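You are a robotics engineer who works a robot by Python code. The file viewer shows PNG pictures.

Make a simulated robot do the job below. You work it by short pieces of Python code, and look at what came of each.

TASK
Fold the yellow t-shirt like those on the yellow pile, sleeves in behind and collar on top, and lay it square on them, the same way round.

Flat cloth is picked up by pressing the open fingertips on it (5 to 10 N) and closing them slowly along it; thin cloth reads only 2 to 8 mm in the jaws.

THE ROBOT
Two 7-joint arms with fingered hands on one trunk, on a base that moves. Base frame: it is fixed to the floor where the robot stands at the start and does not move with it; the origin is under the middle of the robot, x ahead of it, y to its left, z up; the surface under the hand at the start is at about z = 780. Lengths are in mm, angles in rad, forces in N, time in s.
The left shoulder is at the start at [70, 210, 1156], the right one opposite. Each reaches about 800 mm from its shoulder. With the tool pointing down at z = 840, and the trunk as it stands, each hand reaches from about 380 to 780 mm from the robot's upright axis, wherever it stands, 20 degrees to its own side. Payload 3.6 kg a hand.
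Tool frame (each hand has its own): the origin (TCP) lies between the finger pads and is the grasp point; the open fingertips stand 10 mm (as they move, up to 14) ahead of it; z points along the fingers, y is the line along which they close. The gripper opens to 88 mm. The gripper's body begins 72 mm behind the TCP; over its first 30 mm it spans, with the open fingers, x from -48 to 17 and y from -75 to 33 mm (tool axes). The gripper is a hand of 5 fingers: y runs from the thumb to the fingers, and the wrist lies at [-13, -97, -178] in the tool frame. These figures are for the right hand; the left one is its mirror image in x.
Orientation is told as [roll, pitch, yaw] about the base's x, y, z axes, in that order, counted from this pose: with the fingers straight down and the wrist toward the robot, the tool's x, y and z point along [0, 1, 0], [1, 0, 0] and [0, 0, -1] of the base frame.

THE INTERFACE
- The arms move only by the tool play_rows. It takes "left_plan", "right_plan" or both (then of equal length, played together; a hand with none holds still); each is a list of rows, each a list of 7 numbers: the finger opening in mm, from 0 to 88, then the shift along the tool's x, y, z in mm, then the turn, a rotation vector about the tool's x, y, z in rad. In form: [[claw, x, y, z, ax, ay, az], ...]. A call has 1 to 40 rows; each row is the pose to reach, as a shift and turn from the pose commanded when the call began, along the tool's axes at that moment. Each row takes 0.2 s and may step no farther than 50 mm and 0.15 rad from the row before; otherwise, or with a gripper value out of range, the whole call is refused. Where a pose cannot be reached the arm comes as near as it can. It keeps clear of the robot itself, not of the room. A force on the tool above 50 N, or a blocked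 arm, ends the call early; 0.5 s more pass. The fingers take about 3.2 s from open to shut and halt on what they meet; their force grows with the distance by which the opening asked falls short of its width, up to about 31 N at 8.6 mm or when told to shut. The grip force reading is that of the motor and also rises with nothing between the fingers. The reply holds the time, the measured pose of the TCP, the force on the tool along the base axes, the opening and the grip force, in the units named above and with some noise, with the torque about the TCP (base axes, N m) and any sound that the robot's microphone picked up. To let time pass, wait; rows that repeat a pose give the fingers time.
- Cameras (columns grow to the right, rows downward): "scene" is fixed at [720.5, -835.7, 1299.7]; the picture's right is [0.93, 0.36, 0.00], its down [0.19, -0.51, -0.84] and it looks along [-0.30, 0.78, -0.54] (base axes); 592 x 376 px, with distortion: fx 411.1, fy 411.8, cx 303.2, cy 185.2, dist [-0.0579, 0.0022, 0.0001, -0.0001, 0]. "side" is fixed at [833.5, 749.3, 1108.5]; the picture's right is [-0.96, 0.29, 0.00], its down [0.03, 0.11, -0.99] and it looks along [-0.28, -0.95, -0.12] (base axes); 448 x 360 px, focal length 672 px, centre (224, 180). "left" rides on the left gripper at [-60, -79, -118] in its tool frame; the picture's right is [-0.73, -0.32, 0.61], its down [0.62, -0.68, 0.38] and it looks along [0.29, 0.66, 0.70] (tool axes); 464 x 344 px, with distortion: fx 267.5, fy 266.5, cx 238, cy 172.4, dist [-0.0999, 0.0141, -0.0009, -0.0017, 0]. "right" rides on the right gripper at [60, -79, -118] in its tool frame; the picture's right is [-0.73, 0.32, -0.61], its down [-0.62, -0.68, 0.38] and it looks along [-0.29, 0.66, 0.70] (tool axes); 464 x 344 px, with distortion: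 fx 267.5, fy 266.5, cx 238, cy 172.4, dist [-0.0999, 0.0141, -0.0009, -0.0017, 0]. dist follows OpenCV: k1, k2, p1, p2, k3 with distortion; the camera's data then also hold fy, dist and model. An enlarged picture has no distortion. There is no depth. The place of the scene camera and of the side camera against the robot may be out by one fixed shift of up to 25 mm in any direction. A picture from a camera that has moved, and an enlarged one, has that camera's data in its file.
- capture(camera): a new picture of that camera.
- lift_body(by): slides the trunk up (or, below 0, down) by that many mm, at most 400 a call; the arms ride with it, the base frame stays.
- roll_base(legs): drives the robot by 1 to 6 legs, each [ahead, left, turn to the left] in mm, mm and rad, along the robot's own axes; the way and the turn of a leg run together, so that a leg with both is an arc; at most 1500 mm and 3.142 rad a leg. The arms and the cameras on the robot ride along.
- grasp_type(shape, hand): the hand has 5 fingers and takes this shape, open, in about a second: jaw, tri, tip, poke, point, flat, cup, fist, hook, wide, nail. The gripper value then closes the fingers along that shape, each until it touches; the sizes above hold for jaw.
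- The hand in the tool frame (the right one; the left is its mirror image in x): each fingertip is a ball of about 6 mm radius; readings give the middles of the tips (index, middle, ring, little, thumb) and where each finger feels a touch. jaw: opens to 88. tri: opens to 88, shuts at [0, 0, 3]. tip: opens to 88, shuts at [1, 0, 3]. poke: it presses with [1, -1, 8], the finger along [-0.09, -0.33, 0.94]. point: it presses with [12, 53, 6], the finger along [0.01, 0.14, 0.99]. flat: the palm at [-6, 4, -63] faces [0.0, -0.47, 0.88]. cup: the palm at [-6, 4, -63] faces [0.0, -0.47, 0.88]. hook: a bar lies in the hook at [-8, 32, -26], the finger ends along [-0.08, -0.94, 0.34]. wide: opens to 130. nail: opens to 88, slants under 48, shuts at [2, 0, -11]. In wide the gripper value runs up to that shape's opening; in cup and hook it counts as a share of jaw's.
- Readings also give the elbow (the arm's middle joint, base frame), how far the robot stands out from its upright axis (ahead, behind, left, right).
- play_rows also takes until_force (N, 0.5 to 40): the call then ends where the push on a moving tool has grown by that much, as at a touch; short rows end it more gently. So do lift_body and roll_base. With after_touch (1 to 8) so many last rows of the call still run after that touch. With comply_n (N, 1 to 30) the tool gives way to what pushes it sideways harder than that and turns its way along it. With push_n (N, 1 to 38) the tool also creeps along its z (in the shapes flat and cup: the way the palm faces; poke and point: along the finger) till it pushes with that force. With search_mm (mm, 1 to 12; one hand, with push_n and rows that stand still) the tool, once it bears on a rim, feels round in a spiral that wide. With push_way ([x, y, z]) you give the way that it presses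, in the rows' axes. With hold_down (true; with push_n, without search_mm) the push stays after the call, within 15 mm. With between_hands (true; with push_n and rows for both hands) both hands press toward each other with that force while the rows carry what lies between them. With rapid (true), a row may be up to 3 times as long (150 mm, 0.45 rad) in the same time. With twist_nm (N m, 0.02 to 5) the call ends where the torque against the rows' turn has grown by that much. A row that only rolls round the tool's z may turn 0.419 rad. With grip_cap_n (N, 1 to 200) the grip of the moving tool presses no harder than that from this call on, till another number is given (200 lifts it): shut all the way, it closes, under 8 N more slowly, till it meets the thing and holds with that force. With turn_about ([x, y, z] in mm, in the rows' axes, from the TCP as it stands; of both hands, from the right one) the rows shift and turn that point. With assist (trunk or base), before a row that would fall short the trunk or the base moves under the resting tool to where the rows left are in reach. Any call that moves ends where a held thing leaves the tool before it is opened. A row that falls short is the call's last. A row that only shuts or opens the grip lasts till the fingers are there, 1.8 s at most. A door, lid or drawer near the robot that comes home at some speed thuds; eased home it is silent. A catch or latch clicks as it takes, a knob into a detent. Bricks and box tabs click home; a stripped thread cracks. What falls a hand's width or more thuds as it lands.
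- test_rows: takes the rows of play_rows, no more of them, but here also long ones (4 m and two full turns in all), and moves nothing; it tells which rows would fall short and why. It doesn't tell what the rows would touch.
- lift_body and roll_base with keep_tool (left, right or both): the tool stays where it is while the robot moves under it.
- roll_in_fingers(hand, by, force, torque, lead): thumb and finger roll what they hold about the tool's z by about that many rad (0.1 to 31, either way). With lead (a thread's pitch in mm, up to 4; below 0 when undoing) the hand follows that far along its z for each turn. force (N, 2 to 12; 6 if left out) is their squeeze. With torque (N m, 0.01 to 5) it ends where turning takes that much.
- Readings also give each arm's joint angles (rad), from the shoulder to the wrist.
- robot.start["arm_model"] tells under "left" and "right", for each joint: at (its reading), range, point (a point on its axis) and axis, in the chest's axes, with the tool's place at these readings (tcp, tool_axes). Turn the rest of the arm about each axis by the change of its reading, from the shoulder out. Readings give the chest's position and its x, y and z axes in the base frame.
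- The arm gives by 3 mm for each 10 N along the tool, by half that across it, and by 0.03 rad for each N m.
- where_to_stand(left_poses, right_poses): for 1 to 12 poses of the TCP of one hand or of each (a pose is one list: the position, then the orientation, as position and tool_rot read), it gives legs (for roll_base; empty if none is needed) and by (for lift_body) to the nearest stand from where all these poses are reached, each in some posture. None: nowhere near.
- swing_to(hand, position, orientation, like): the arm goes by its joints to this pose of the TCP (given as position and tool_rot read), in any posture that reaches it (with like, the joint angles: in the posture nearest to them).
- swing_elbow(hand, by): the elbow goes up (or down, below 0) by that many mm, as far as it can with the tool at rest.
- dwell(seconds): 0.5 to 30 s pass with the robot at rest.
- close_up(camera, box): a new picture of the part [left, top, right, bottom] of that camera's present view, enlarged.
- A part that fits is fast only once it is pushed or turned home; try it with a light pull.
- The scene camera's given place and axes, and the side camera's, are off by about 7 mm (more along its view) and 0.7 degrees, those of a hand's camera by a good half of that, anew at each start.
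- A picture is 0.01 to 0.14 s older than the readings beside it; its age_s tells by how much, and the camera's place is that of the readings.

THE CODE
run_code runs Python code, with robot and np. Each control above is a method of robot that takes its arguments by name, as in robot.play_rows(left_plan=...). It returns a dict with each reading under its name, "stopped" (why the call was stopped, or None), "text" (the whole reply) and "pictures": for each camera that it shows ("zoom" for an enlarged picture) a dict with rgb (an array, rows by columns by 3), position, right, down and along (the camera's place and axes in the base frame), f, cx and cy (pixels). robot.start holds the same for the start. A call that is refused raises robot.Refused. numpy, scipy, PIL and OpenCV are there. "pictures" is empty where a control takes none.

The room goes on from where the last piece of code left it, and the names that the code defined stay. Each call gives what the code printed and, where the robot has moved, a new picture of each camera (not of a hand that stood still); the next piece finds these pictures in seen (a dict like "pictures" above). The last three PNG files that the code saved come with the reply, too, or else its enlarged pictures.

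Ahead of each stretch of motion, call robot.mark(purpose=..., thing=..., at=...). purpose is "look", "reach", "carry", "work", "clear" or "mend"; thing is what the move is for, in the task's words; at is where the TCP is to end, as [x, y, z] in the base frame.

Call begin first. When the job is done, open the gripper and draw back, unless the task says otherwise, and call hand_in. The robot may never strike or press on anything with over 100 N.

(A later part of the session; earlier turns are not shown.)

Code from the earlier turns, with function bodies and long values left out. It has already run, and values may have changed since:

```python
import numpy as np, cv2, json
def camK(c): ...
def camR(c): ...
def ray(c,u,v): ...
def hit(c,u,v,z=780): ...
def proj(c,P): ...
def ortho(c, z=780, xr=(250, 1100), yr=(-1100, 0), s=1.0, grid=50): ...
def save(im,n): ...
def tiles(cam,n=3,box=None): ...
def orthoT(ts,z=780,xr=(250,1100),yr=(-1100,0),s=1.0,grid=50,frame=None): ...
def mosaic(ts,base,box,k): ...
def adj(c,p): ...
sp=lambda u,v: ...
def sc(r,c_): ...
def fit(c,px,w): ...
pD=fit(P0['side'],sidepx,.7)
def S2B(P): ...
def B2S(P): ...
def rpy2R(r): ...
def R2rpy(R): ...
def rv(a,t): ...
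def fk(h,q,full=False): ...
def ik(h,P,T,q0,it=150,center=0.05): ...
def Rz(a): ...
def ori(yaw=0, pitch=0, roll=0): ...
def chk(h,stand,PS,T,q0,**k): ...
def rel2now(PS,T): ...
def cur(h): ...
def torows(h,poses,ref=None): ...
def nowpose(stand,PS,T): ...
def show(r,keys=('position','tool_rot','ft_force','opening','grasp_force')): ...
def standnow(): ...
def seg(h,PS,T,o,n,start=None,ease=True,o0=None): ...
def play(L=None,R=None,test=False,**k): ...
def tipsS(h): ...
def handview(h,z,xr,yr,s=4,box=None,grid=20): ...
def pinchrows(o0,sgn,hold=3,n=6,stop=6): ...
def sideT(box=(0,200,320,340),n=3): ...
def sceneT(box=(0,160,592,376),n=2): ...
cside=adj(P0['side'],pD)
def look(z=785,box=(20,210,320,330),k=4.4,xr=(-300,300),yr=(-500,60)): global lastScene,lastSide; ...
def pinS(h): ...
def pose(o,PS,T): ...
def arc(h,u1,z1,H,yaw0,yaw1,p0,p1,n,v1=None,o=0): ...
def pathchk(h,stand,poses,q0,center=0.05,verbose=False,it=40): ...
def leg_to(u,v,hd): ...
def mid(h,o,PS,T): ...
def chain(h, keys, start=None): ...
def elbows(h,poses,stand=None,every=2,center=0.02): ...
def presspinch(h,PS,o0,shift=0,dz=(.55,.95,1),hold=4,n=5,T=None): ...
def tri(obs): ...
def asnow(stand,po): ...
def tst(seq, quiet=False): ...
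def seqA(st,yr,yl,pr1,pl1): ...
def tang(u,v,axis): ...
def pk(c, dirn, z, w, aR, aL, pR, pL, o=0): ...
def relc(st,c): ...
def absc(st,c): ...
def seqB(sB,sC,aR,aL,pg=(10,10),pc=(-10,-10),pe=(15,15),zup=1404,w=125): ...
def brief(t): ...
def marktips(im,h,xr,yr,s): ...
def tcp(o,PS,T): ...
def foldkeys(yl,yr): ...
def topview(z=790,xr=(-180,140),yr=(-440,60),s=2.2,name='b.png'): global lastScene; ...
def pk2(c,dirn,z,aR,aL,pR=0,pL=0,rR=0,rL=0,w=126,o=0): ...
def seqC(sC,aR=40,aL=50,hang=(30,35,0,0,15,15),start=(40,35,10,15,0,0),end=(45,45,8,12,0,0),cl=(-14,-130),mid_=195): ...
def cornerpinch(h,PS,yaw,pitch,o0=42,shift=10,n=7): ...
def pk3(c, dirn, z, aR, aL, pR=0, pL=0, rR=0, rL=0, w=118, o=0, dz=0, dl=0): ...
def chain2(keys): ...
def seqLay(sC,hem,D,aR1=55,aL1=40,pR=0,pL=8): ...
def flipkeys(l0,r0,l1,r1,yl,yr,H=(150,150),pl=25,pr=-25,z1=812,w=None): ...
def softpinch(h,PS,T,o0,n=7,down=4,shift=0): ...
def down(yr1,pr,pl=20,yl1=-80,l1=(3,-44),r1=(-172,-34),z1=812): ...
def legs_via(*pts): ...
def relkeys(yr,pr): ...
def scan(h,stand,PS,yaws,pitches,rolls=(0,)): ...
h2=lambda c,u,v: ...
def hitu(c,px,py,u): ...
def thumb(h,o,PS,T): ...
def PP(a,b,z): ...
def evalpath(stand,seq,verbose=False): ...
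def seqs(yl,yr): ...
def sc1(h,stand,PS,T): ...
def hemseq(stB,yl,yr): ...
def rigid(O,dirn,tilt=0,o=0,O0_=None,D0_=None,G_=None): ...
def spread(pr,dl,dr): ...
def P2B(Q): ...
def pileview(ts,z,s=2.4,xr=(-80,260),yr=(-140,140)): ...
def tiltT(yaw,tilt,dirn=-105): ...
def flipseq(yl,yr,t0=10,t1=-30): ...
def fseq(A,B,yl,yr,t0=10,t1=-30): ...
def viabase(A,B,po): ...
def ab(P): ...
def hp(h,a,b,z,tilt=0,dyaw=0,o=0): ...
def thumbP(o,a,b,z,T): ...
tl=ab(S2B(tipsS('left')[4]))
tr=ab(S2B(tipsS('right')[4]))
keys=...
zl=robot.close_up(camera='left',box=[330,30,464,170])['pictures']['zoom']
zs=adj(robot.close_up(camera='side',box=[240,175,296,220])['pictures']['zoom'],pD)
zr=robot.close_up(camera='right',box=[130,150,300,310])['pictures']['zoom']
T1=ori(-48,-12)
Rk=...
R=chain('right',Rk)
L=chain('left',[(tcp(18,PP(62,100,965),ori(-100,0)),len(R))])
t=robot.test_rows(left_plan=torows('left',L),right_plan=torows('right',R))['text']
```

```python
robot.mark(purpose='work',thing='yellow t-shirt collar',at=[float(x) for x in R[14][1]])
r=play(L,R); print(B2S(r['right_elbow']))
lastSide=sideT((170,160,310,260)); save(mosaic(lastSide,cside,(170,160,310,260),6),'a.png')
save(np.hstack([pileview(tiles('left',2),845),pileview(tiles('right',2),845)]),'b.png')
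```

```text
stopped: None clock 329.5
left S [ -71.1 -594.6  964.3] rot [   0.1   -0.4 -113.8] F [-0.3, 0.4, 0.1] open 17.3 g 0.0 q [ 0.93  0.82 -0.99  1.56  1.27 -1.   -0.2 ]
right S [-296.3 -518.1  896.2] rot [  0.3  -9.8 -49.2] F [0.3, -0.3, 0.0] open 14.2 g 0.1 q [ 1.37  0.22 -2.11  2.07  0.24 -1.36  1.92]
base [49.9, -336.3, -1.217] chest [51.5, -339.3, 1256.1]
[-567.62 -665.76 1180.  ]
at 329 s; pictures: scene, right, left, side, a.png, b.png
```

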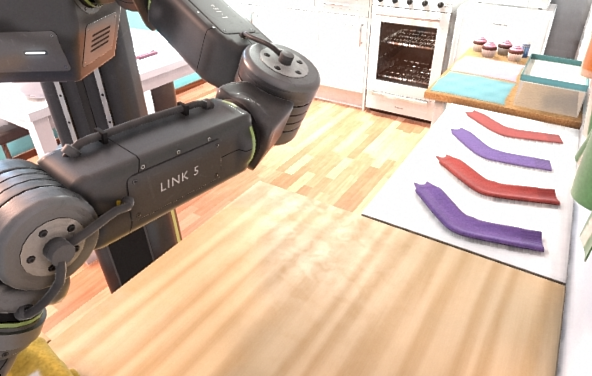

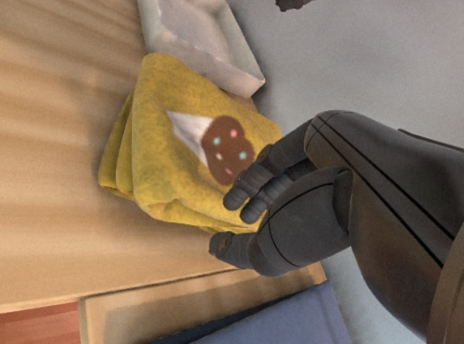

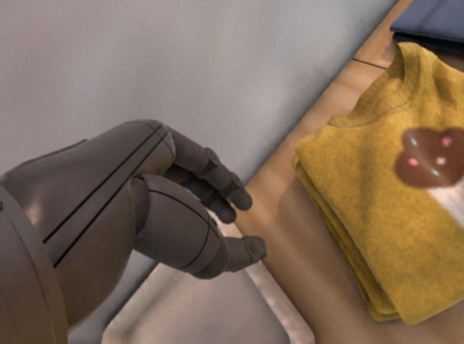

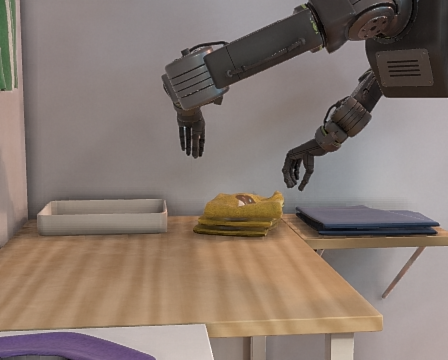

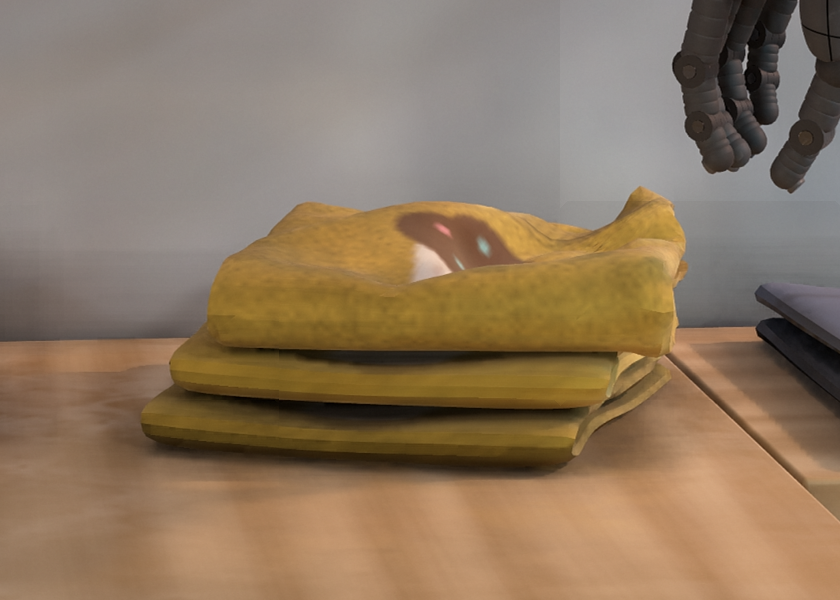

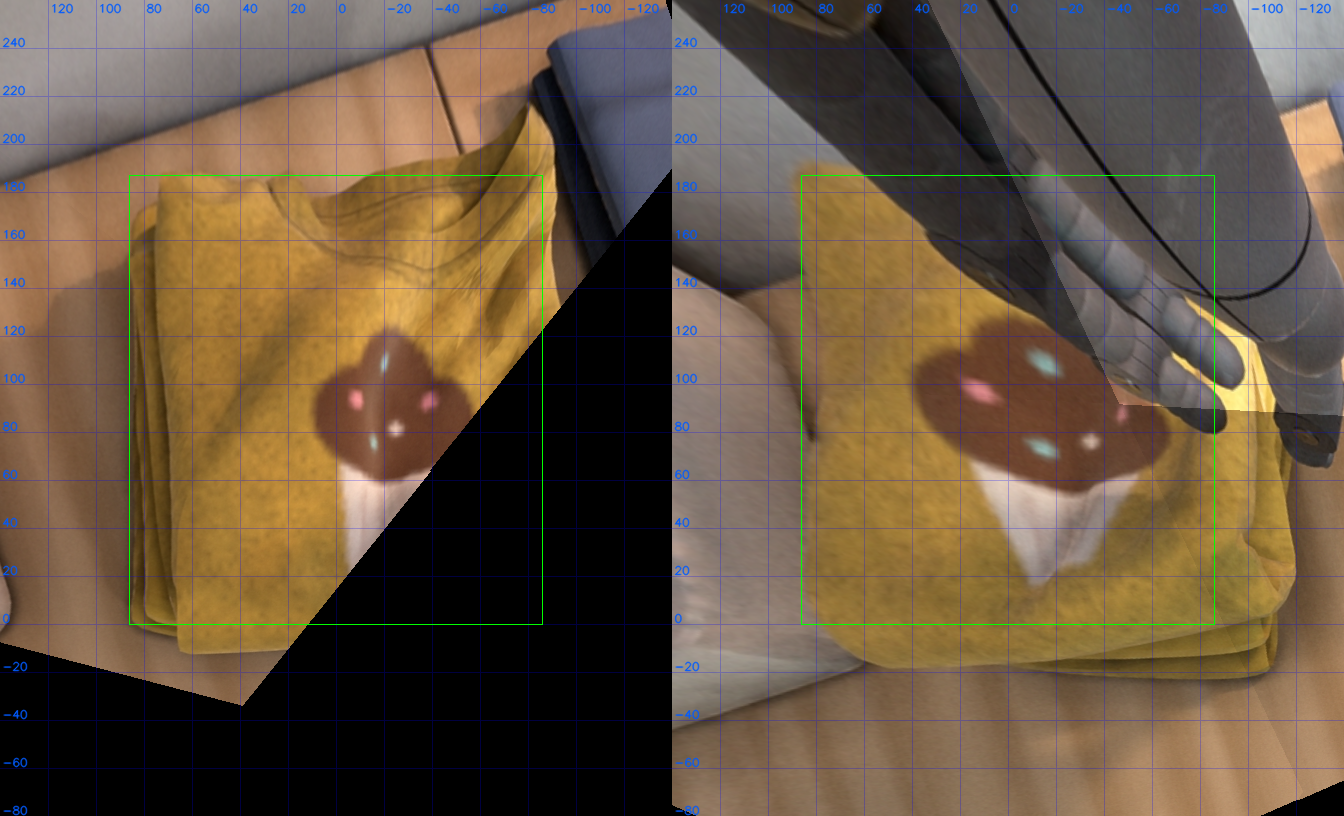

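```python
for yaw,pit in((-20,22),(-28,18),(-20,12)):
    T1=ori(yaw,pit)
    R=chain('right',[(mid('right',14,PP(32,-128,852),ori((yaw-35)/2,(pit+10)/2)),3),(mid('right',14,PP(24,-120,827),T1),3),(mid('right',14,PP(24,-108,826),T1),2),(mid('right',14,PP(23,-91,826),T1),5)])
    t=robot.test_rows(right_plan=torows('right',R))['text']; print(yaw,pit,t.split('\n')[0])
    if t.startswith('every'): break
elbows('right',R,every=4)
if t.startswith('every'):
    robot.mark(purpose='work',thing='yellow t-shirt squared on the pile',at=[float(x) for x in R[-1][1]])
    r=play(None,R); print(B2S(r['right_elbow']),[ab(S2B(x)) for x in tipsS('right')])
    lastSide=sideT((170,160,310,260)); save(mosaic(lastSide,cside,(170,160,310,260),6),'a.png')
    save(np.hstack([pileview(tiles('left',2),845),pileview(tiles('right',2),830)]),'b.png')
```

```text
-20 22 every row is in reach
   right 0 [-295. -506.  879.] [ 1.3   0.21 -2.14  2.04  0.13 -1.34  1.91] 0.0 [-567. -660. 1161.]
   right 4 [-286. -489.  830.] [ 1.07  0.26 -2.14  1.9  -0.27 -1.18  1.82] 0.0 [-597. -643. 1099.]
   right 8 [-267. -492.  824.] [ 0.96  0.29 -2.01  1.82 -0.34 -1.06  1.7 ] 0.0 [-614. -631. 1074.]
   right 12 [-255. -494.  824.] [ 0.88  0.3  -1.89  1.78 -0.34 -1.01  1.6 ] 0.0 [-622. -620. 1058.]
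stopped: None clock 332.4
left S [ -71.  -594.1  964.5] rot [   0.1   -0.4 -113.8] F [-0.4, -0.2, 0.1] open 17.3 g 0.0 q [ 0.94  0.82 -0.99  1.56  1.27 -1.   -0.2 ]
right S [-255.4 -493.6  823.4] rot [ -0.4 -21.9 -33.3] F [-1.0, 0.6, -0.1] open 13.9 g 0.1 q [ 1.03  0.23 -2.08  1.78 -0.29 -1.07  1.77]
base [49.9, -336.3, -1.217] chest [51.4, -338.8, 1255.3]
[-592.87 -633.81 1088.  ] [array([  8.1, -89.9, 824.9]), array([ 21.2, -92.9, 825.1]), array([ 35.8, -94.8, 827.8]), array([ 47.6, -96.6, 838.9]), array([  11. , -115.8,  815.7])]
at 332 s; pictures: scene, right, side, a.png, b.png
```

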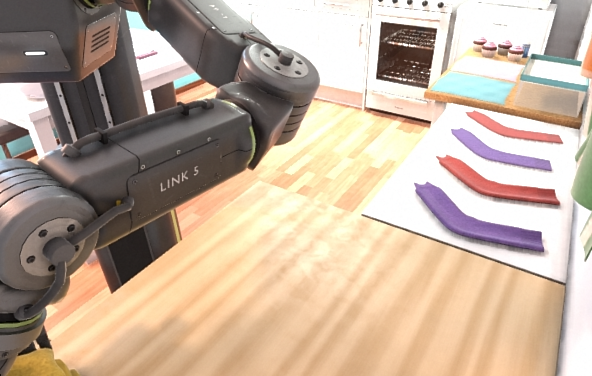

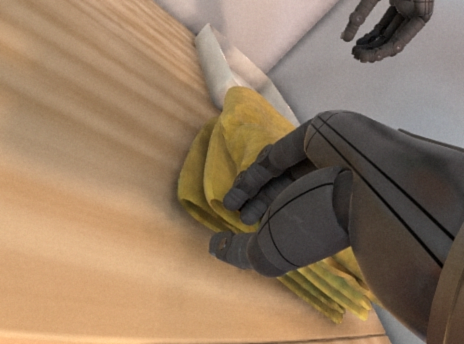

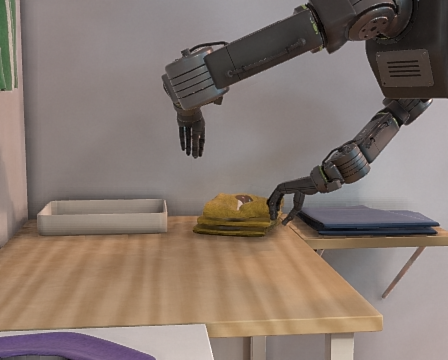

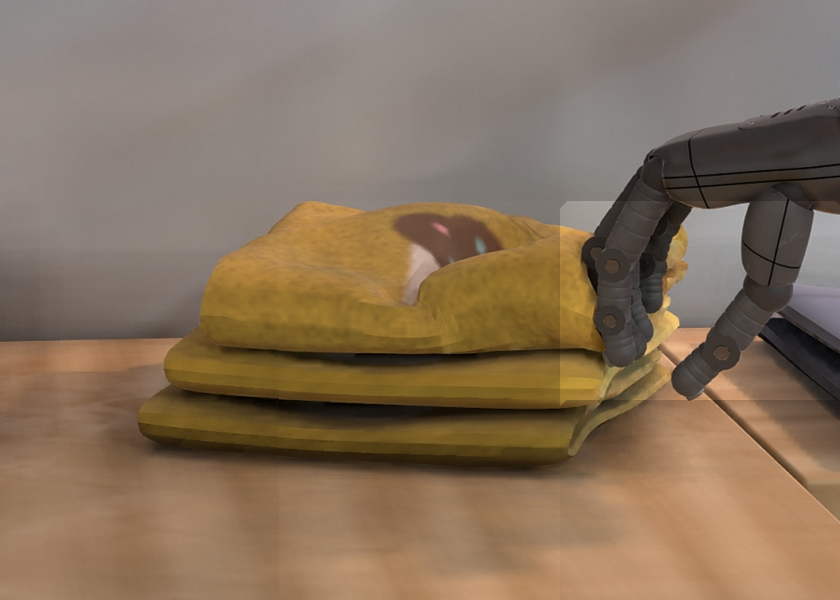

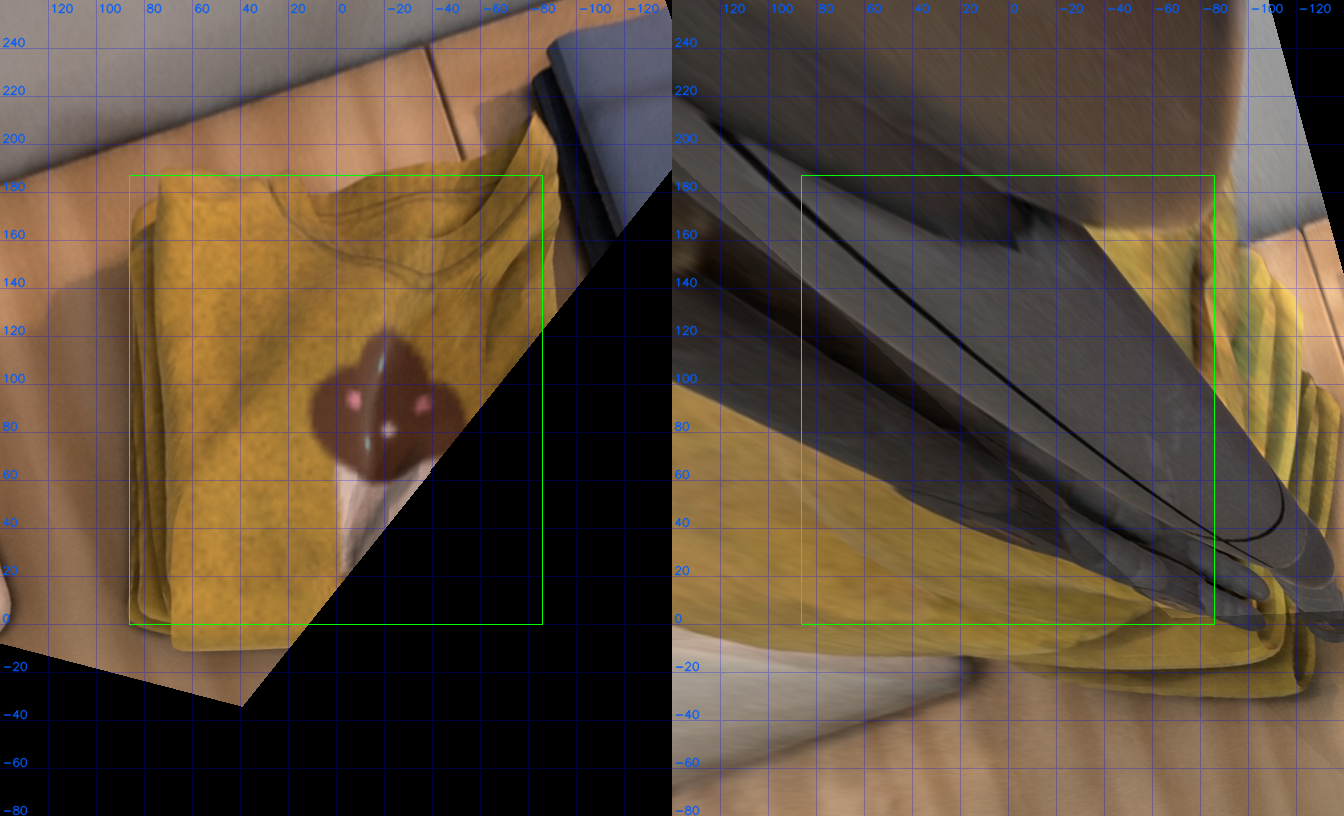

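```python
zl=robot.close_up(camera='left',box=[280,90,464,344])['pictures']['zoom']; zs=adj(robot.close_up(camera='side',box=[190,180,290,245])['pictures']['zoom'],pD)
save(cv2.resize(zl['rgb'],None,fx=2,fy=2),'a.png'); save(cv2.resize(zs['rgb'],None,fx=2,fy=2),'b.png')
```

```text
at 332 s; pictures: a.png, b.png
```

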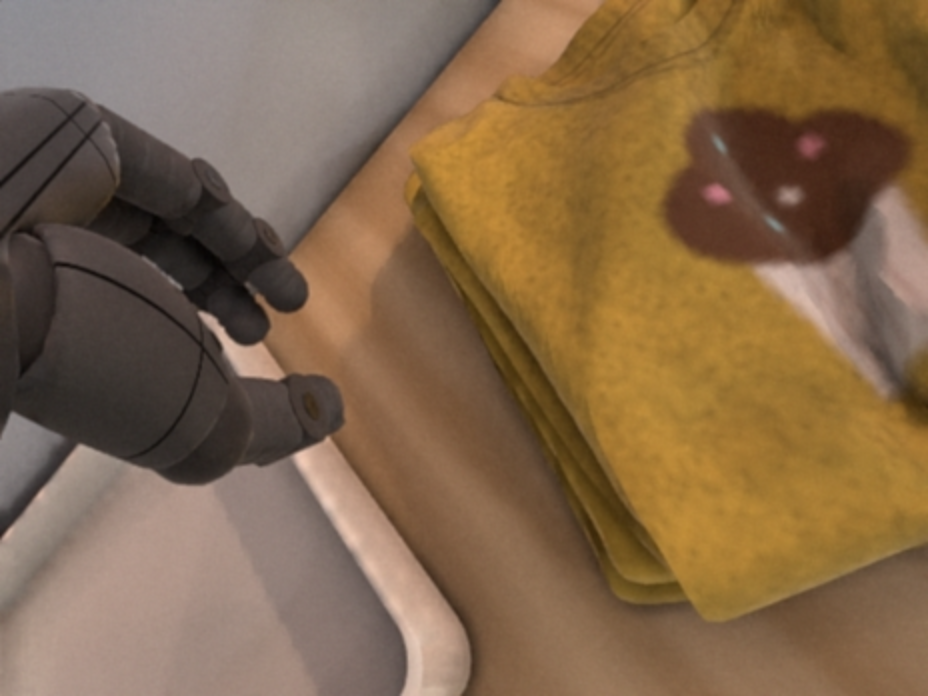

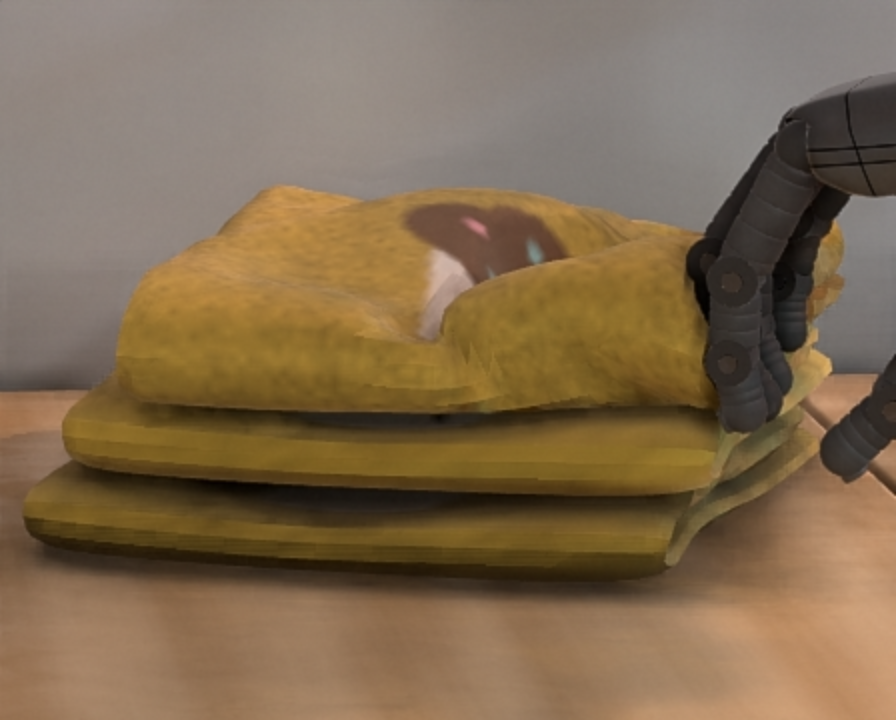

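```python
for n,a_,b_ in (('pink',(716,193),(476,228)),('teal',(718,143),(535,251)),('cup corner',(754,266),(430,250)),('far shoulder',(412,156),(268,188)),('far fold',(708,618),(117,350)),('pile2 corner',(635,582),(63,425)),('pile1 corner',(622,600),(24,510))):
    print(n,ab(tri([h2(zl,*a_),h2(zs,*b_)])))
```

```text
pink [ 86.6  -2.6 858.2]
teal [105.1 -15.2 849.7]
cup corner [ 62.1   4.1 855.8]
far shoulder [176.4  74.2 853. ]
far fold [-10.3  70.9 837.9]
pile2 corner [  4.9  88.7 814.8]
pile1 corner [  3.1  99.5 792.5]
at 332 s; pictures: none, as the robot has not moved
```

```python
T1=tiltT(-103,3)
L=chain('left',[(tcp(50,PP(52,55,905),tiltT(-102,2)),6),(tcp(64,PP(47,32,866),T1),4),(tcp(64,PP(47,31,846),T1),3),(tcp(64,PP(50,53,846),T1),6)])
t=robot.test_rows(left_plan=torows('left',L))['text']; print(t.split('\n')[0])
if t.startswith('every'):
    robot.mark(purpose='work',thing='yellow t-shirt squared on the pile',at=[float(x) for x in L[-1][1]])
    r=play(L,None); print([ab(S2B(x)) for x in tipsS('left')])
    lastSide=sideT((170,160,310,260)); save(mosaic(lastSide,cside,(170,160,310,260),6),'a.png')
```

```text
every row is in reach
stopped: None clock 337.8
left S [-113.6 -571.2  846. ] rot [  -0.2   -2.7 -116.7] F [-0.3, 0.4, 0.7] open 33.6 g 0.3 q [ 0.72  0.8  -1.08  1.53  1.19 -0.71 -0.27]
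right S [-255.4 -493.8  823.2] rot [ -0.3 -21.9 -33.3] F [-0.9, 0.0, 0.0] open 14.2 g 0.0 q [ 1.03  0.23 -2.08  1.78 -0.29 -1.07  1.77]
base [49.9, -336.3, -1.217] chest [51.3, -338.7, 1255.1]
[array([ 75.3,  49.3, 843.6]), array([ 73. ,  62.6, 844.3]), array([ 68.2,  77.3, 846.8]), array([ 67.8,  90.2, 857.5]), array([ 25. ,  50.9, 841.3])]
at 338 s; pictures: scene, left, side, a.png
```

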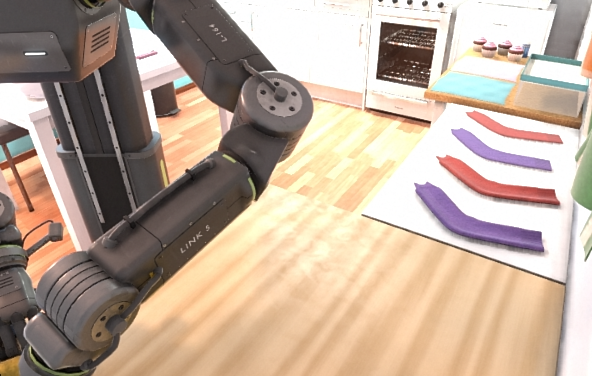

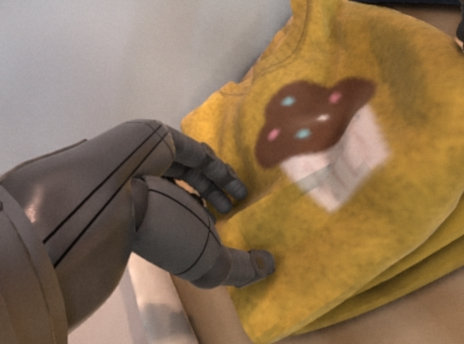

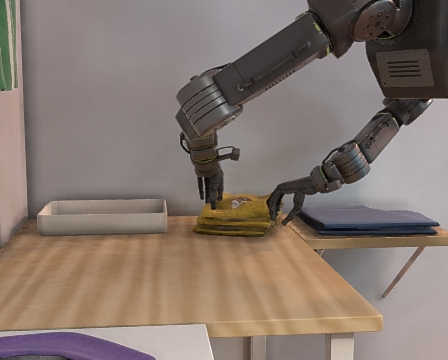

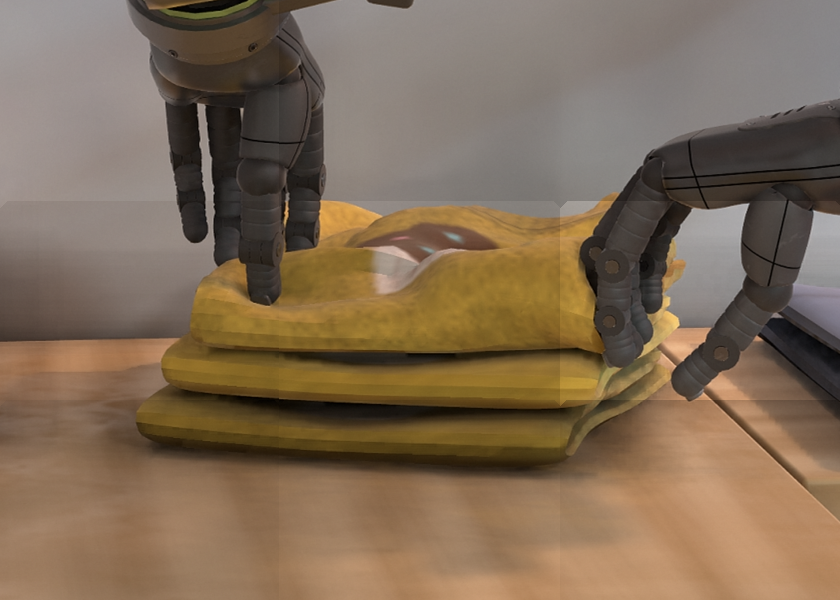

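```python
L,R=chain2([((tcp(34,PP(50,54,880),tiltT(-103,3)),mid('right',14,PP(22,-112,832),ori(-20,22))),3),((tcp(34,PP(45,66,930),tiltT(-102,0)),mid('right',18,PP(22,-124,890),ori(-30,12))),4),((tcp(34,PP(30,70,985),tiltT(-100,0)),tcp(24,PP(70,-95,985),ori(-52,-6))),5)])
t=robot.test_rows(left_plan=torows('left',L),right_plan=torows('right',R))['text']; print(t.split('\n')[0])
if t.startswith('every'):
    robot.mark(purpose='clear',thing='yellow t-shirt',at=[float(x) for x in L[-1][1]])
    r=play(L,R); print(B2S(r['right_elbow']))
    lastSide=sideT((170,160,310,260)); save(mosaic(lastSide,cside,(170,160,310,260),6),'a.png')
    save(np.hstack([pileview(tiles('left',3),848),pileview(tiles('right',3),848)]),'b.png')
```

```text
every row is in reach
stopped: None clock 340.9
left S [ -92.5 -556.4  984.5] rot [   0.1   -0.2 -113.8] F [-0.3, 0.2, -0.5] open 31.4 g 0.0 q [ 0.9   0.95 -0.98  1.78  1.26 -1.01 -0.07]
right S [-261.9 -551.7  985.7] rot [  0.4   6.1 -65.5] F [0.3, 0.4, 0.1] open 24.0 g 0.1 q [ 1.72  0.13 -1.98  1.9   1.02 -1.26  1.87]
base [49.9, -336.3, -1.217] chest [51.9, -339.3, 1257.1]
[-537.5  -658.44 1291.  ]
at 341 s; pictures: scene, right, left, side, a.png, b.png
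```

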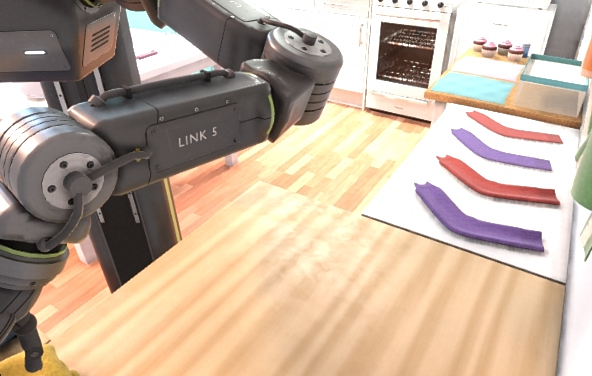

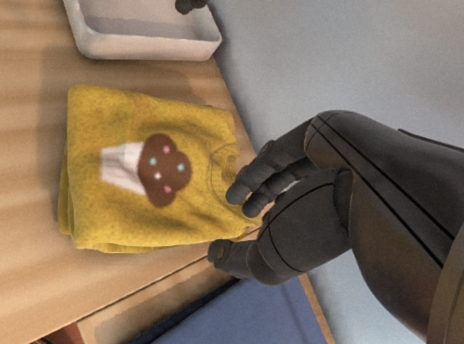

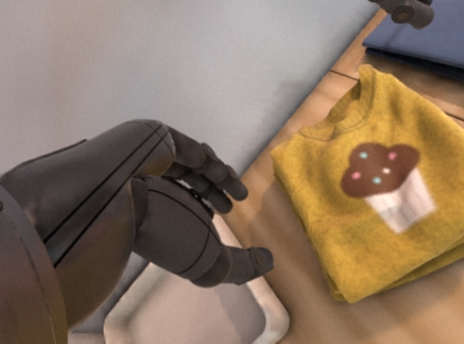

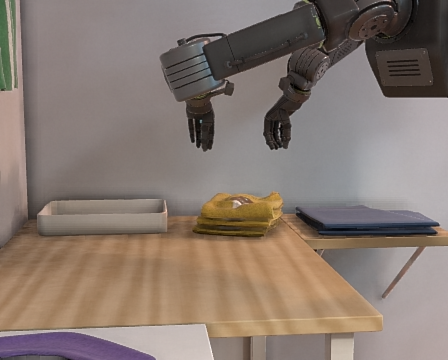

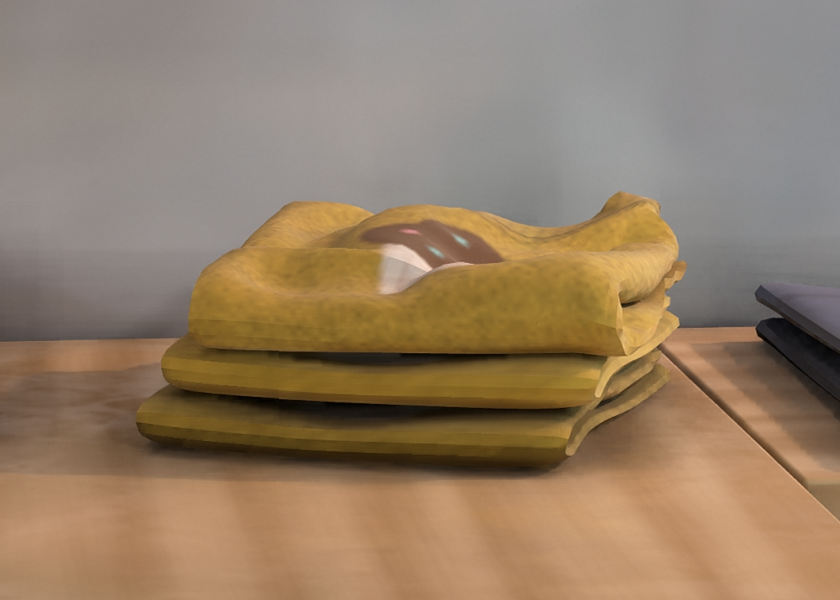

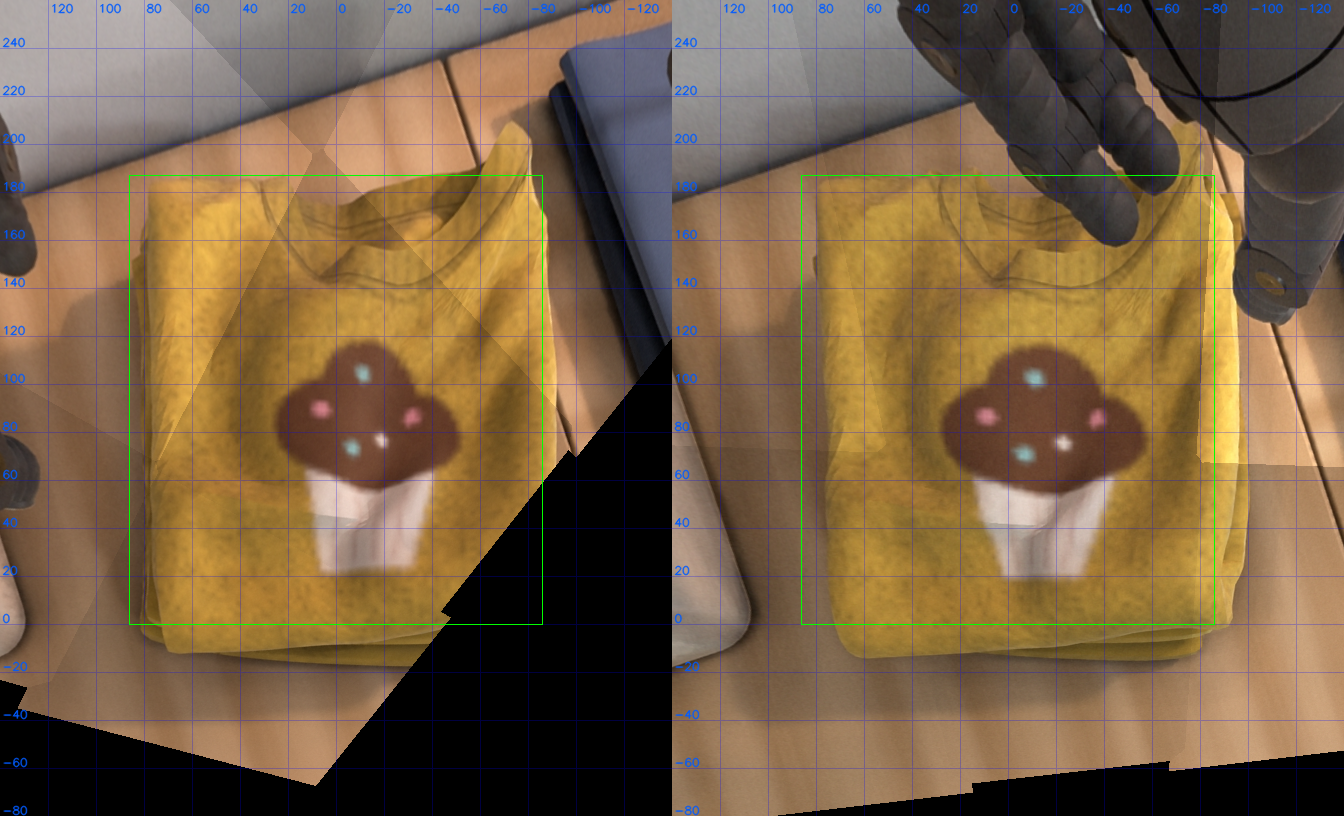

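```python
zl=robot.close_up(camera='left',box=[255,45,464,320])['pictures']['zoom']; zr=robot.close_up(camera='right',box=[45,70,280,270])['pictures']['zoom']
save(cv2.resize(zl['rgb'],None,fx=2,fy=2),'a.png'); save(cv2.resize(zr['rgb'],None,fx=2,fy=2),'b.png')
s0=robot.start['pictures']['side']['rgb']; s1=robot.capture(camera='side')['pictures']['side']['rgb']
save(cv2.resize(np.vstack([s0[180:270],s1[180:270]]),None,fx=3,fy=3,interpolation=cv2.INTER_CUBIC),'c.png')
```

```text
at 341 s; pictures: a.png, b.png, c.png
```

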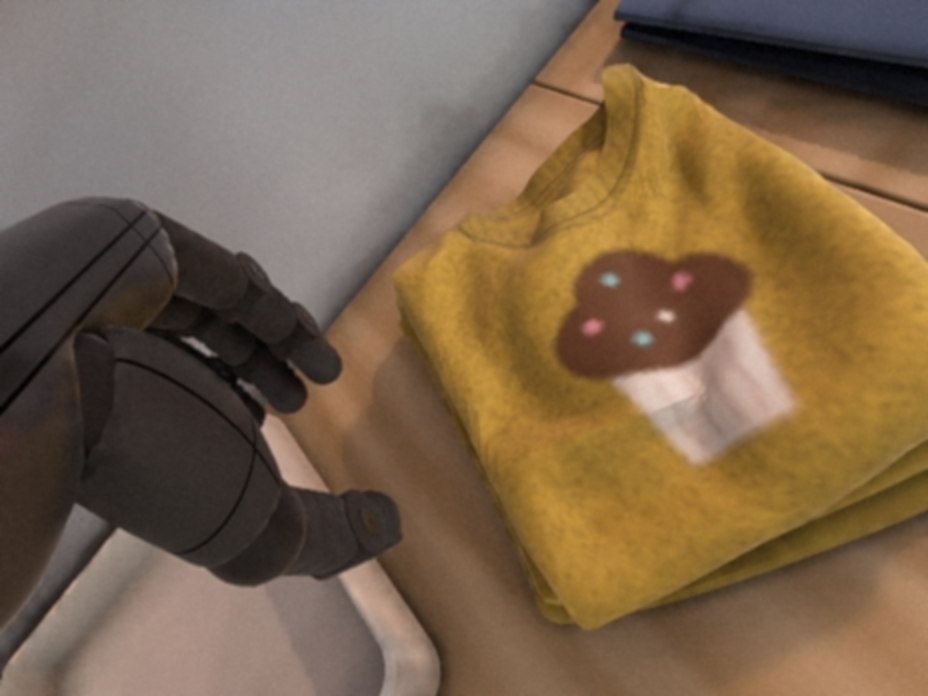

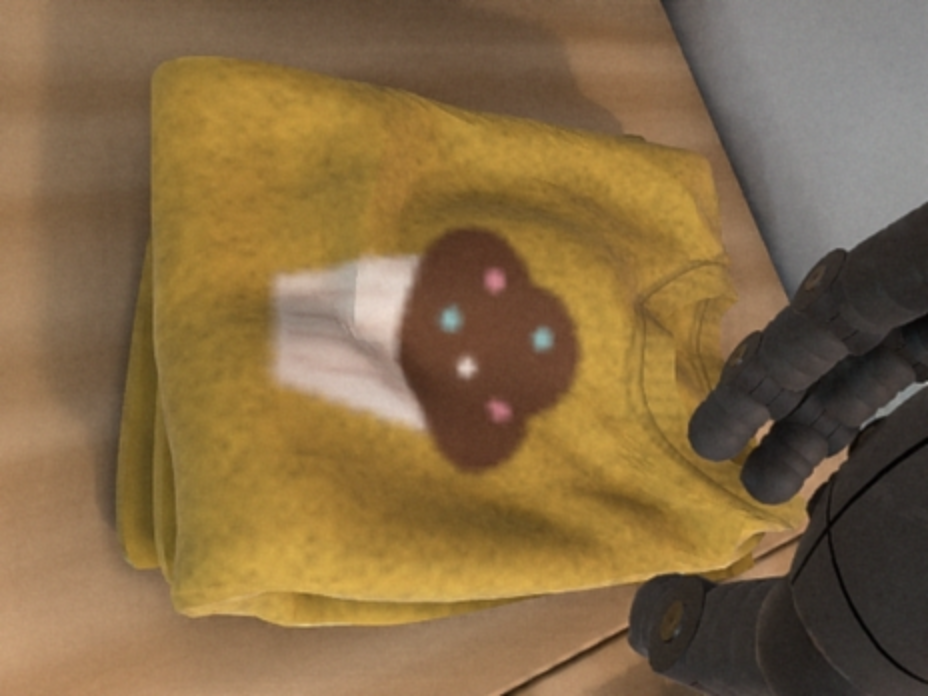

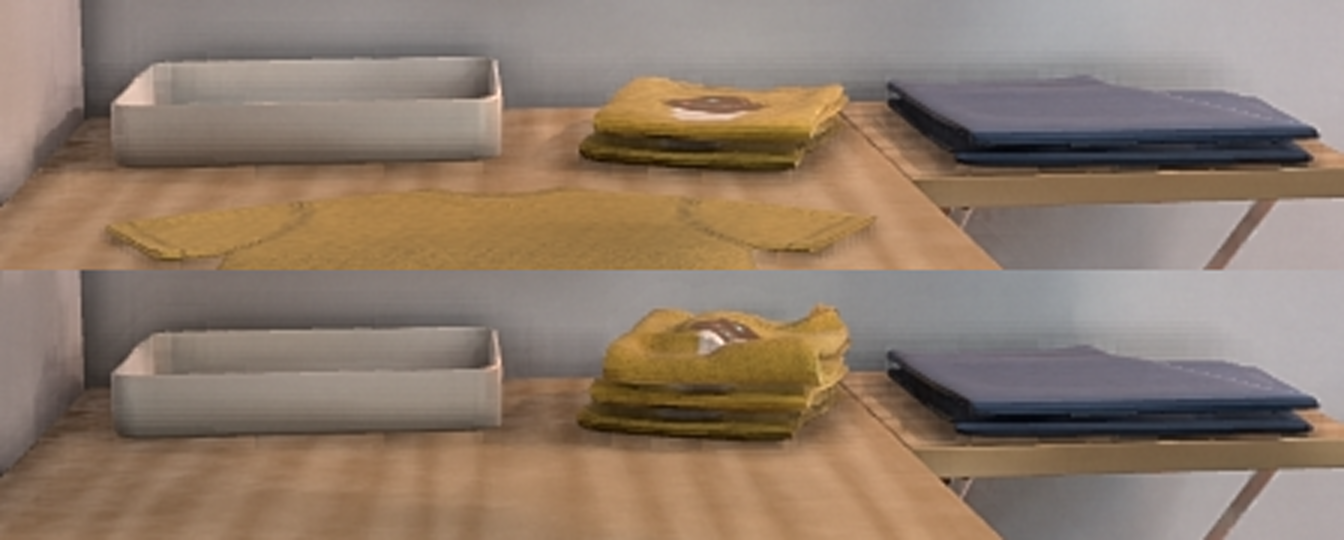

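```python
L,R=chain2([((tcp(80,PP(-70,120,1020),ori(-85,0)),tcp(80,PP(-25,-95,1015),ori(-35,0))),10)])
t=robot.test_rows(left_plan=torows('left',L),right_plan=torows('right',R))['text']; print(t.split('\n')[0])
if t.startswith('every'):
    robot.mark(purpose='clear',thing='yellow t-shirt',at=[float(x) for x in L[-1][1]])
    r=play(L,R); print(B2S(r['right_elbow']))
    lastSide=sideT((170,160,310,260)); save(mosaic(lastSide,cside,(170,160,310,260),6),'a.png')
```

```text
every row is in reach
stopped: None clock 343.5
left S [ -18.1 -472.3 1020.3] rot [ -0.2  -0.1 -98.4] F [-0.3, -0.3, 0.2] open 78.7 g 0.1 q [ 0.84  1.27 -0.89  1.9   1.33 -0.96  0.07]
right S [-237.2 -460.5 1013.7] rot [ -0.2  -0.1 -48.9] F [0.3, -0.3, -0.1] open 80.9 g 0.0 q [ 1.75 -0.04 -1.9   1.98  0.92 -1.31  1.84]
base [49.9, -336.3, -1.217] chest [52.5, -338.3, 1255.3]
[-495.81 -626.71 1299.  ]
at 344 s; pictures: scene, right, left, side, a.png
```

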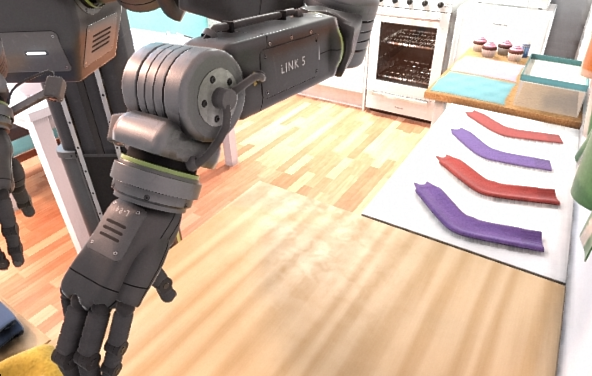

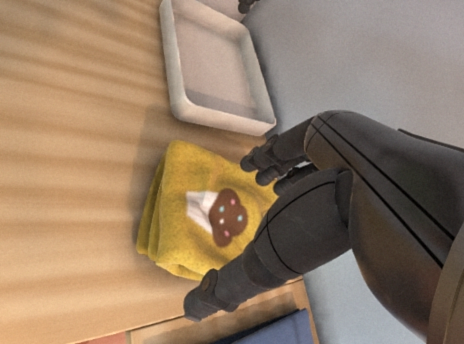

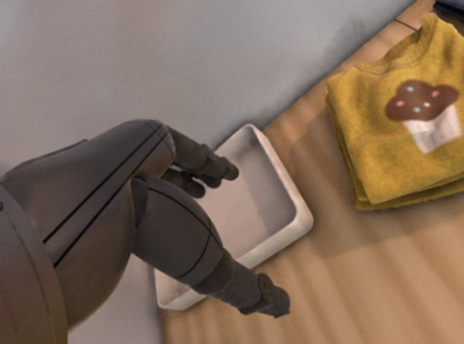

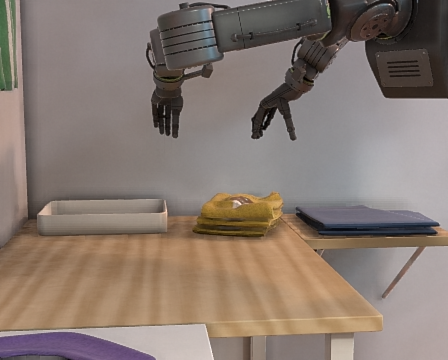

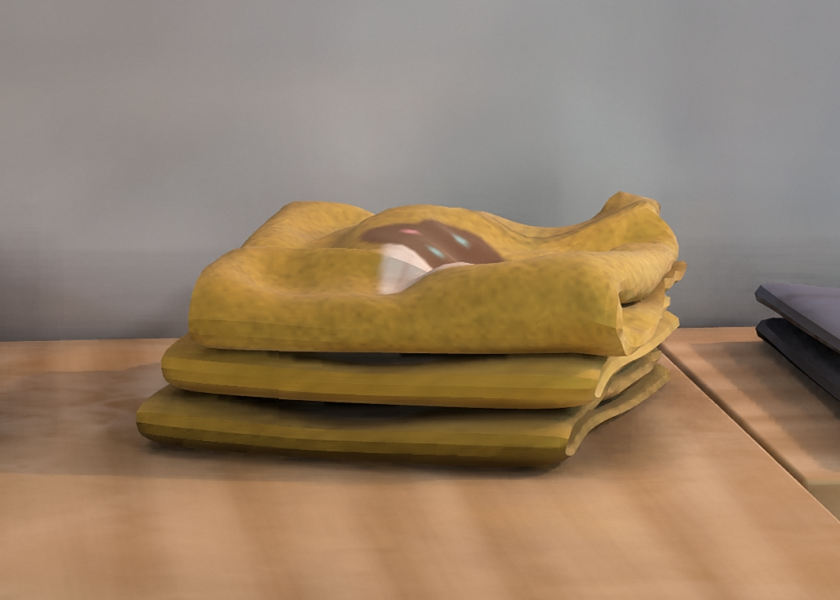

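Request:
hand_in()

```text
Handed in.
```

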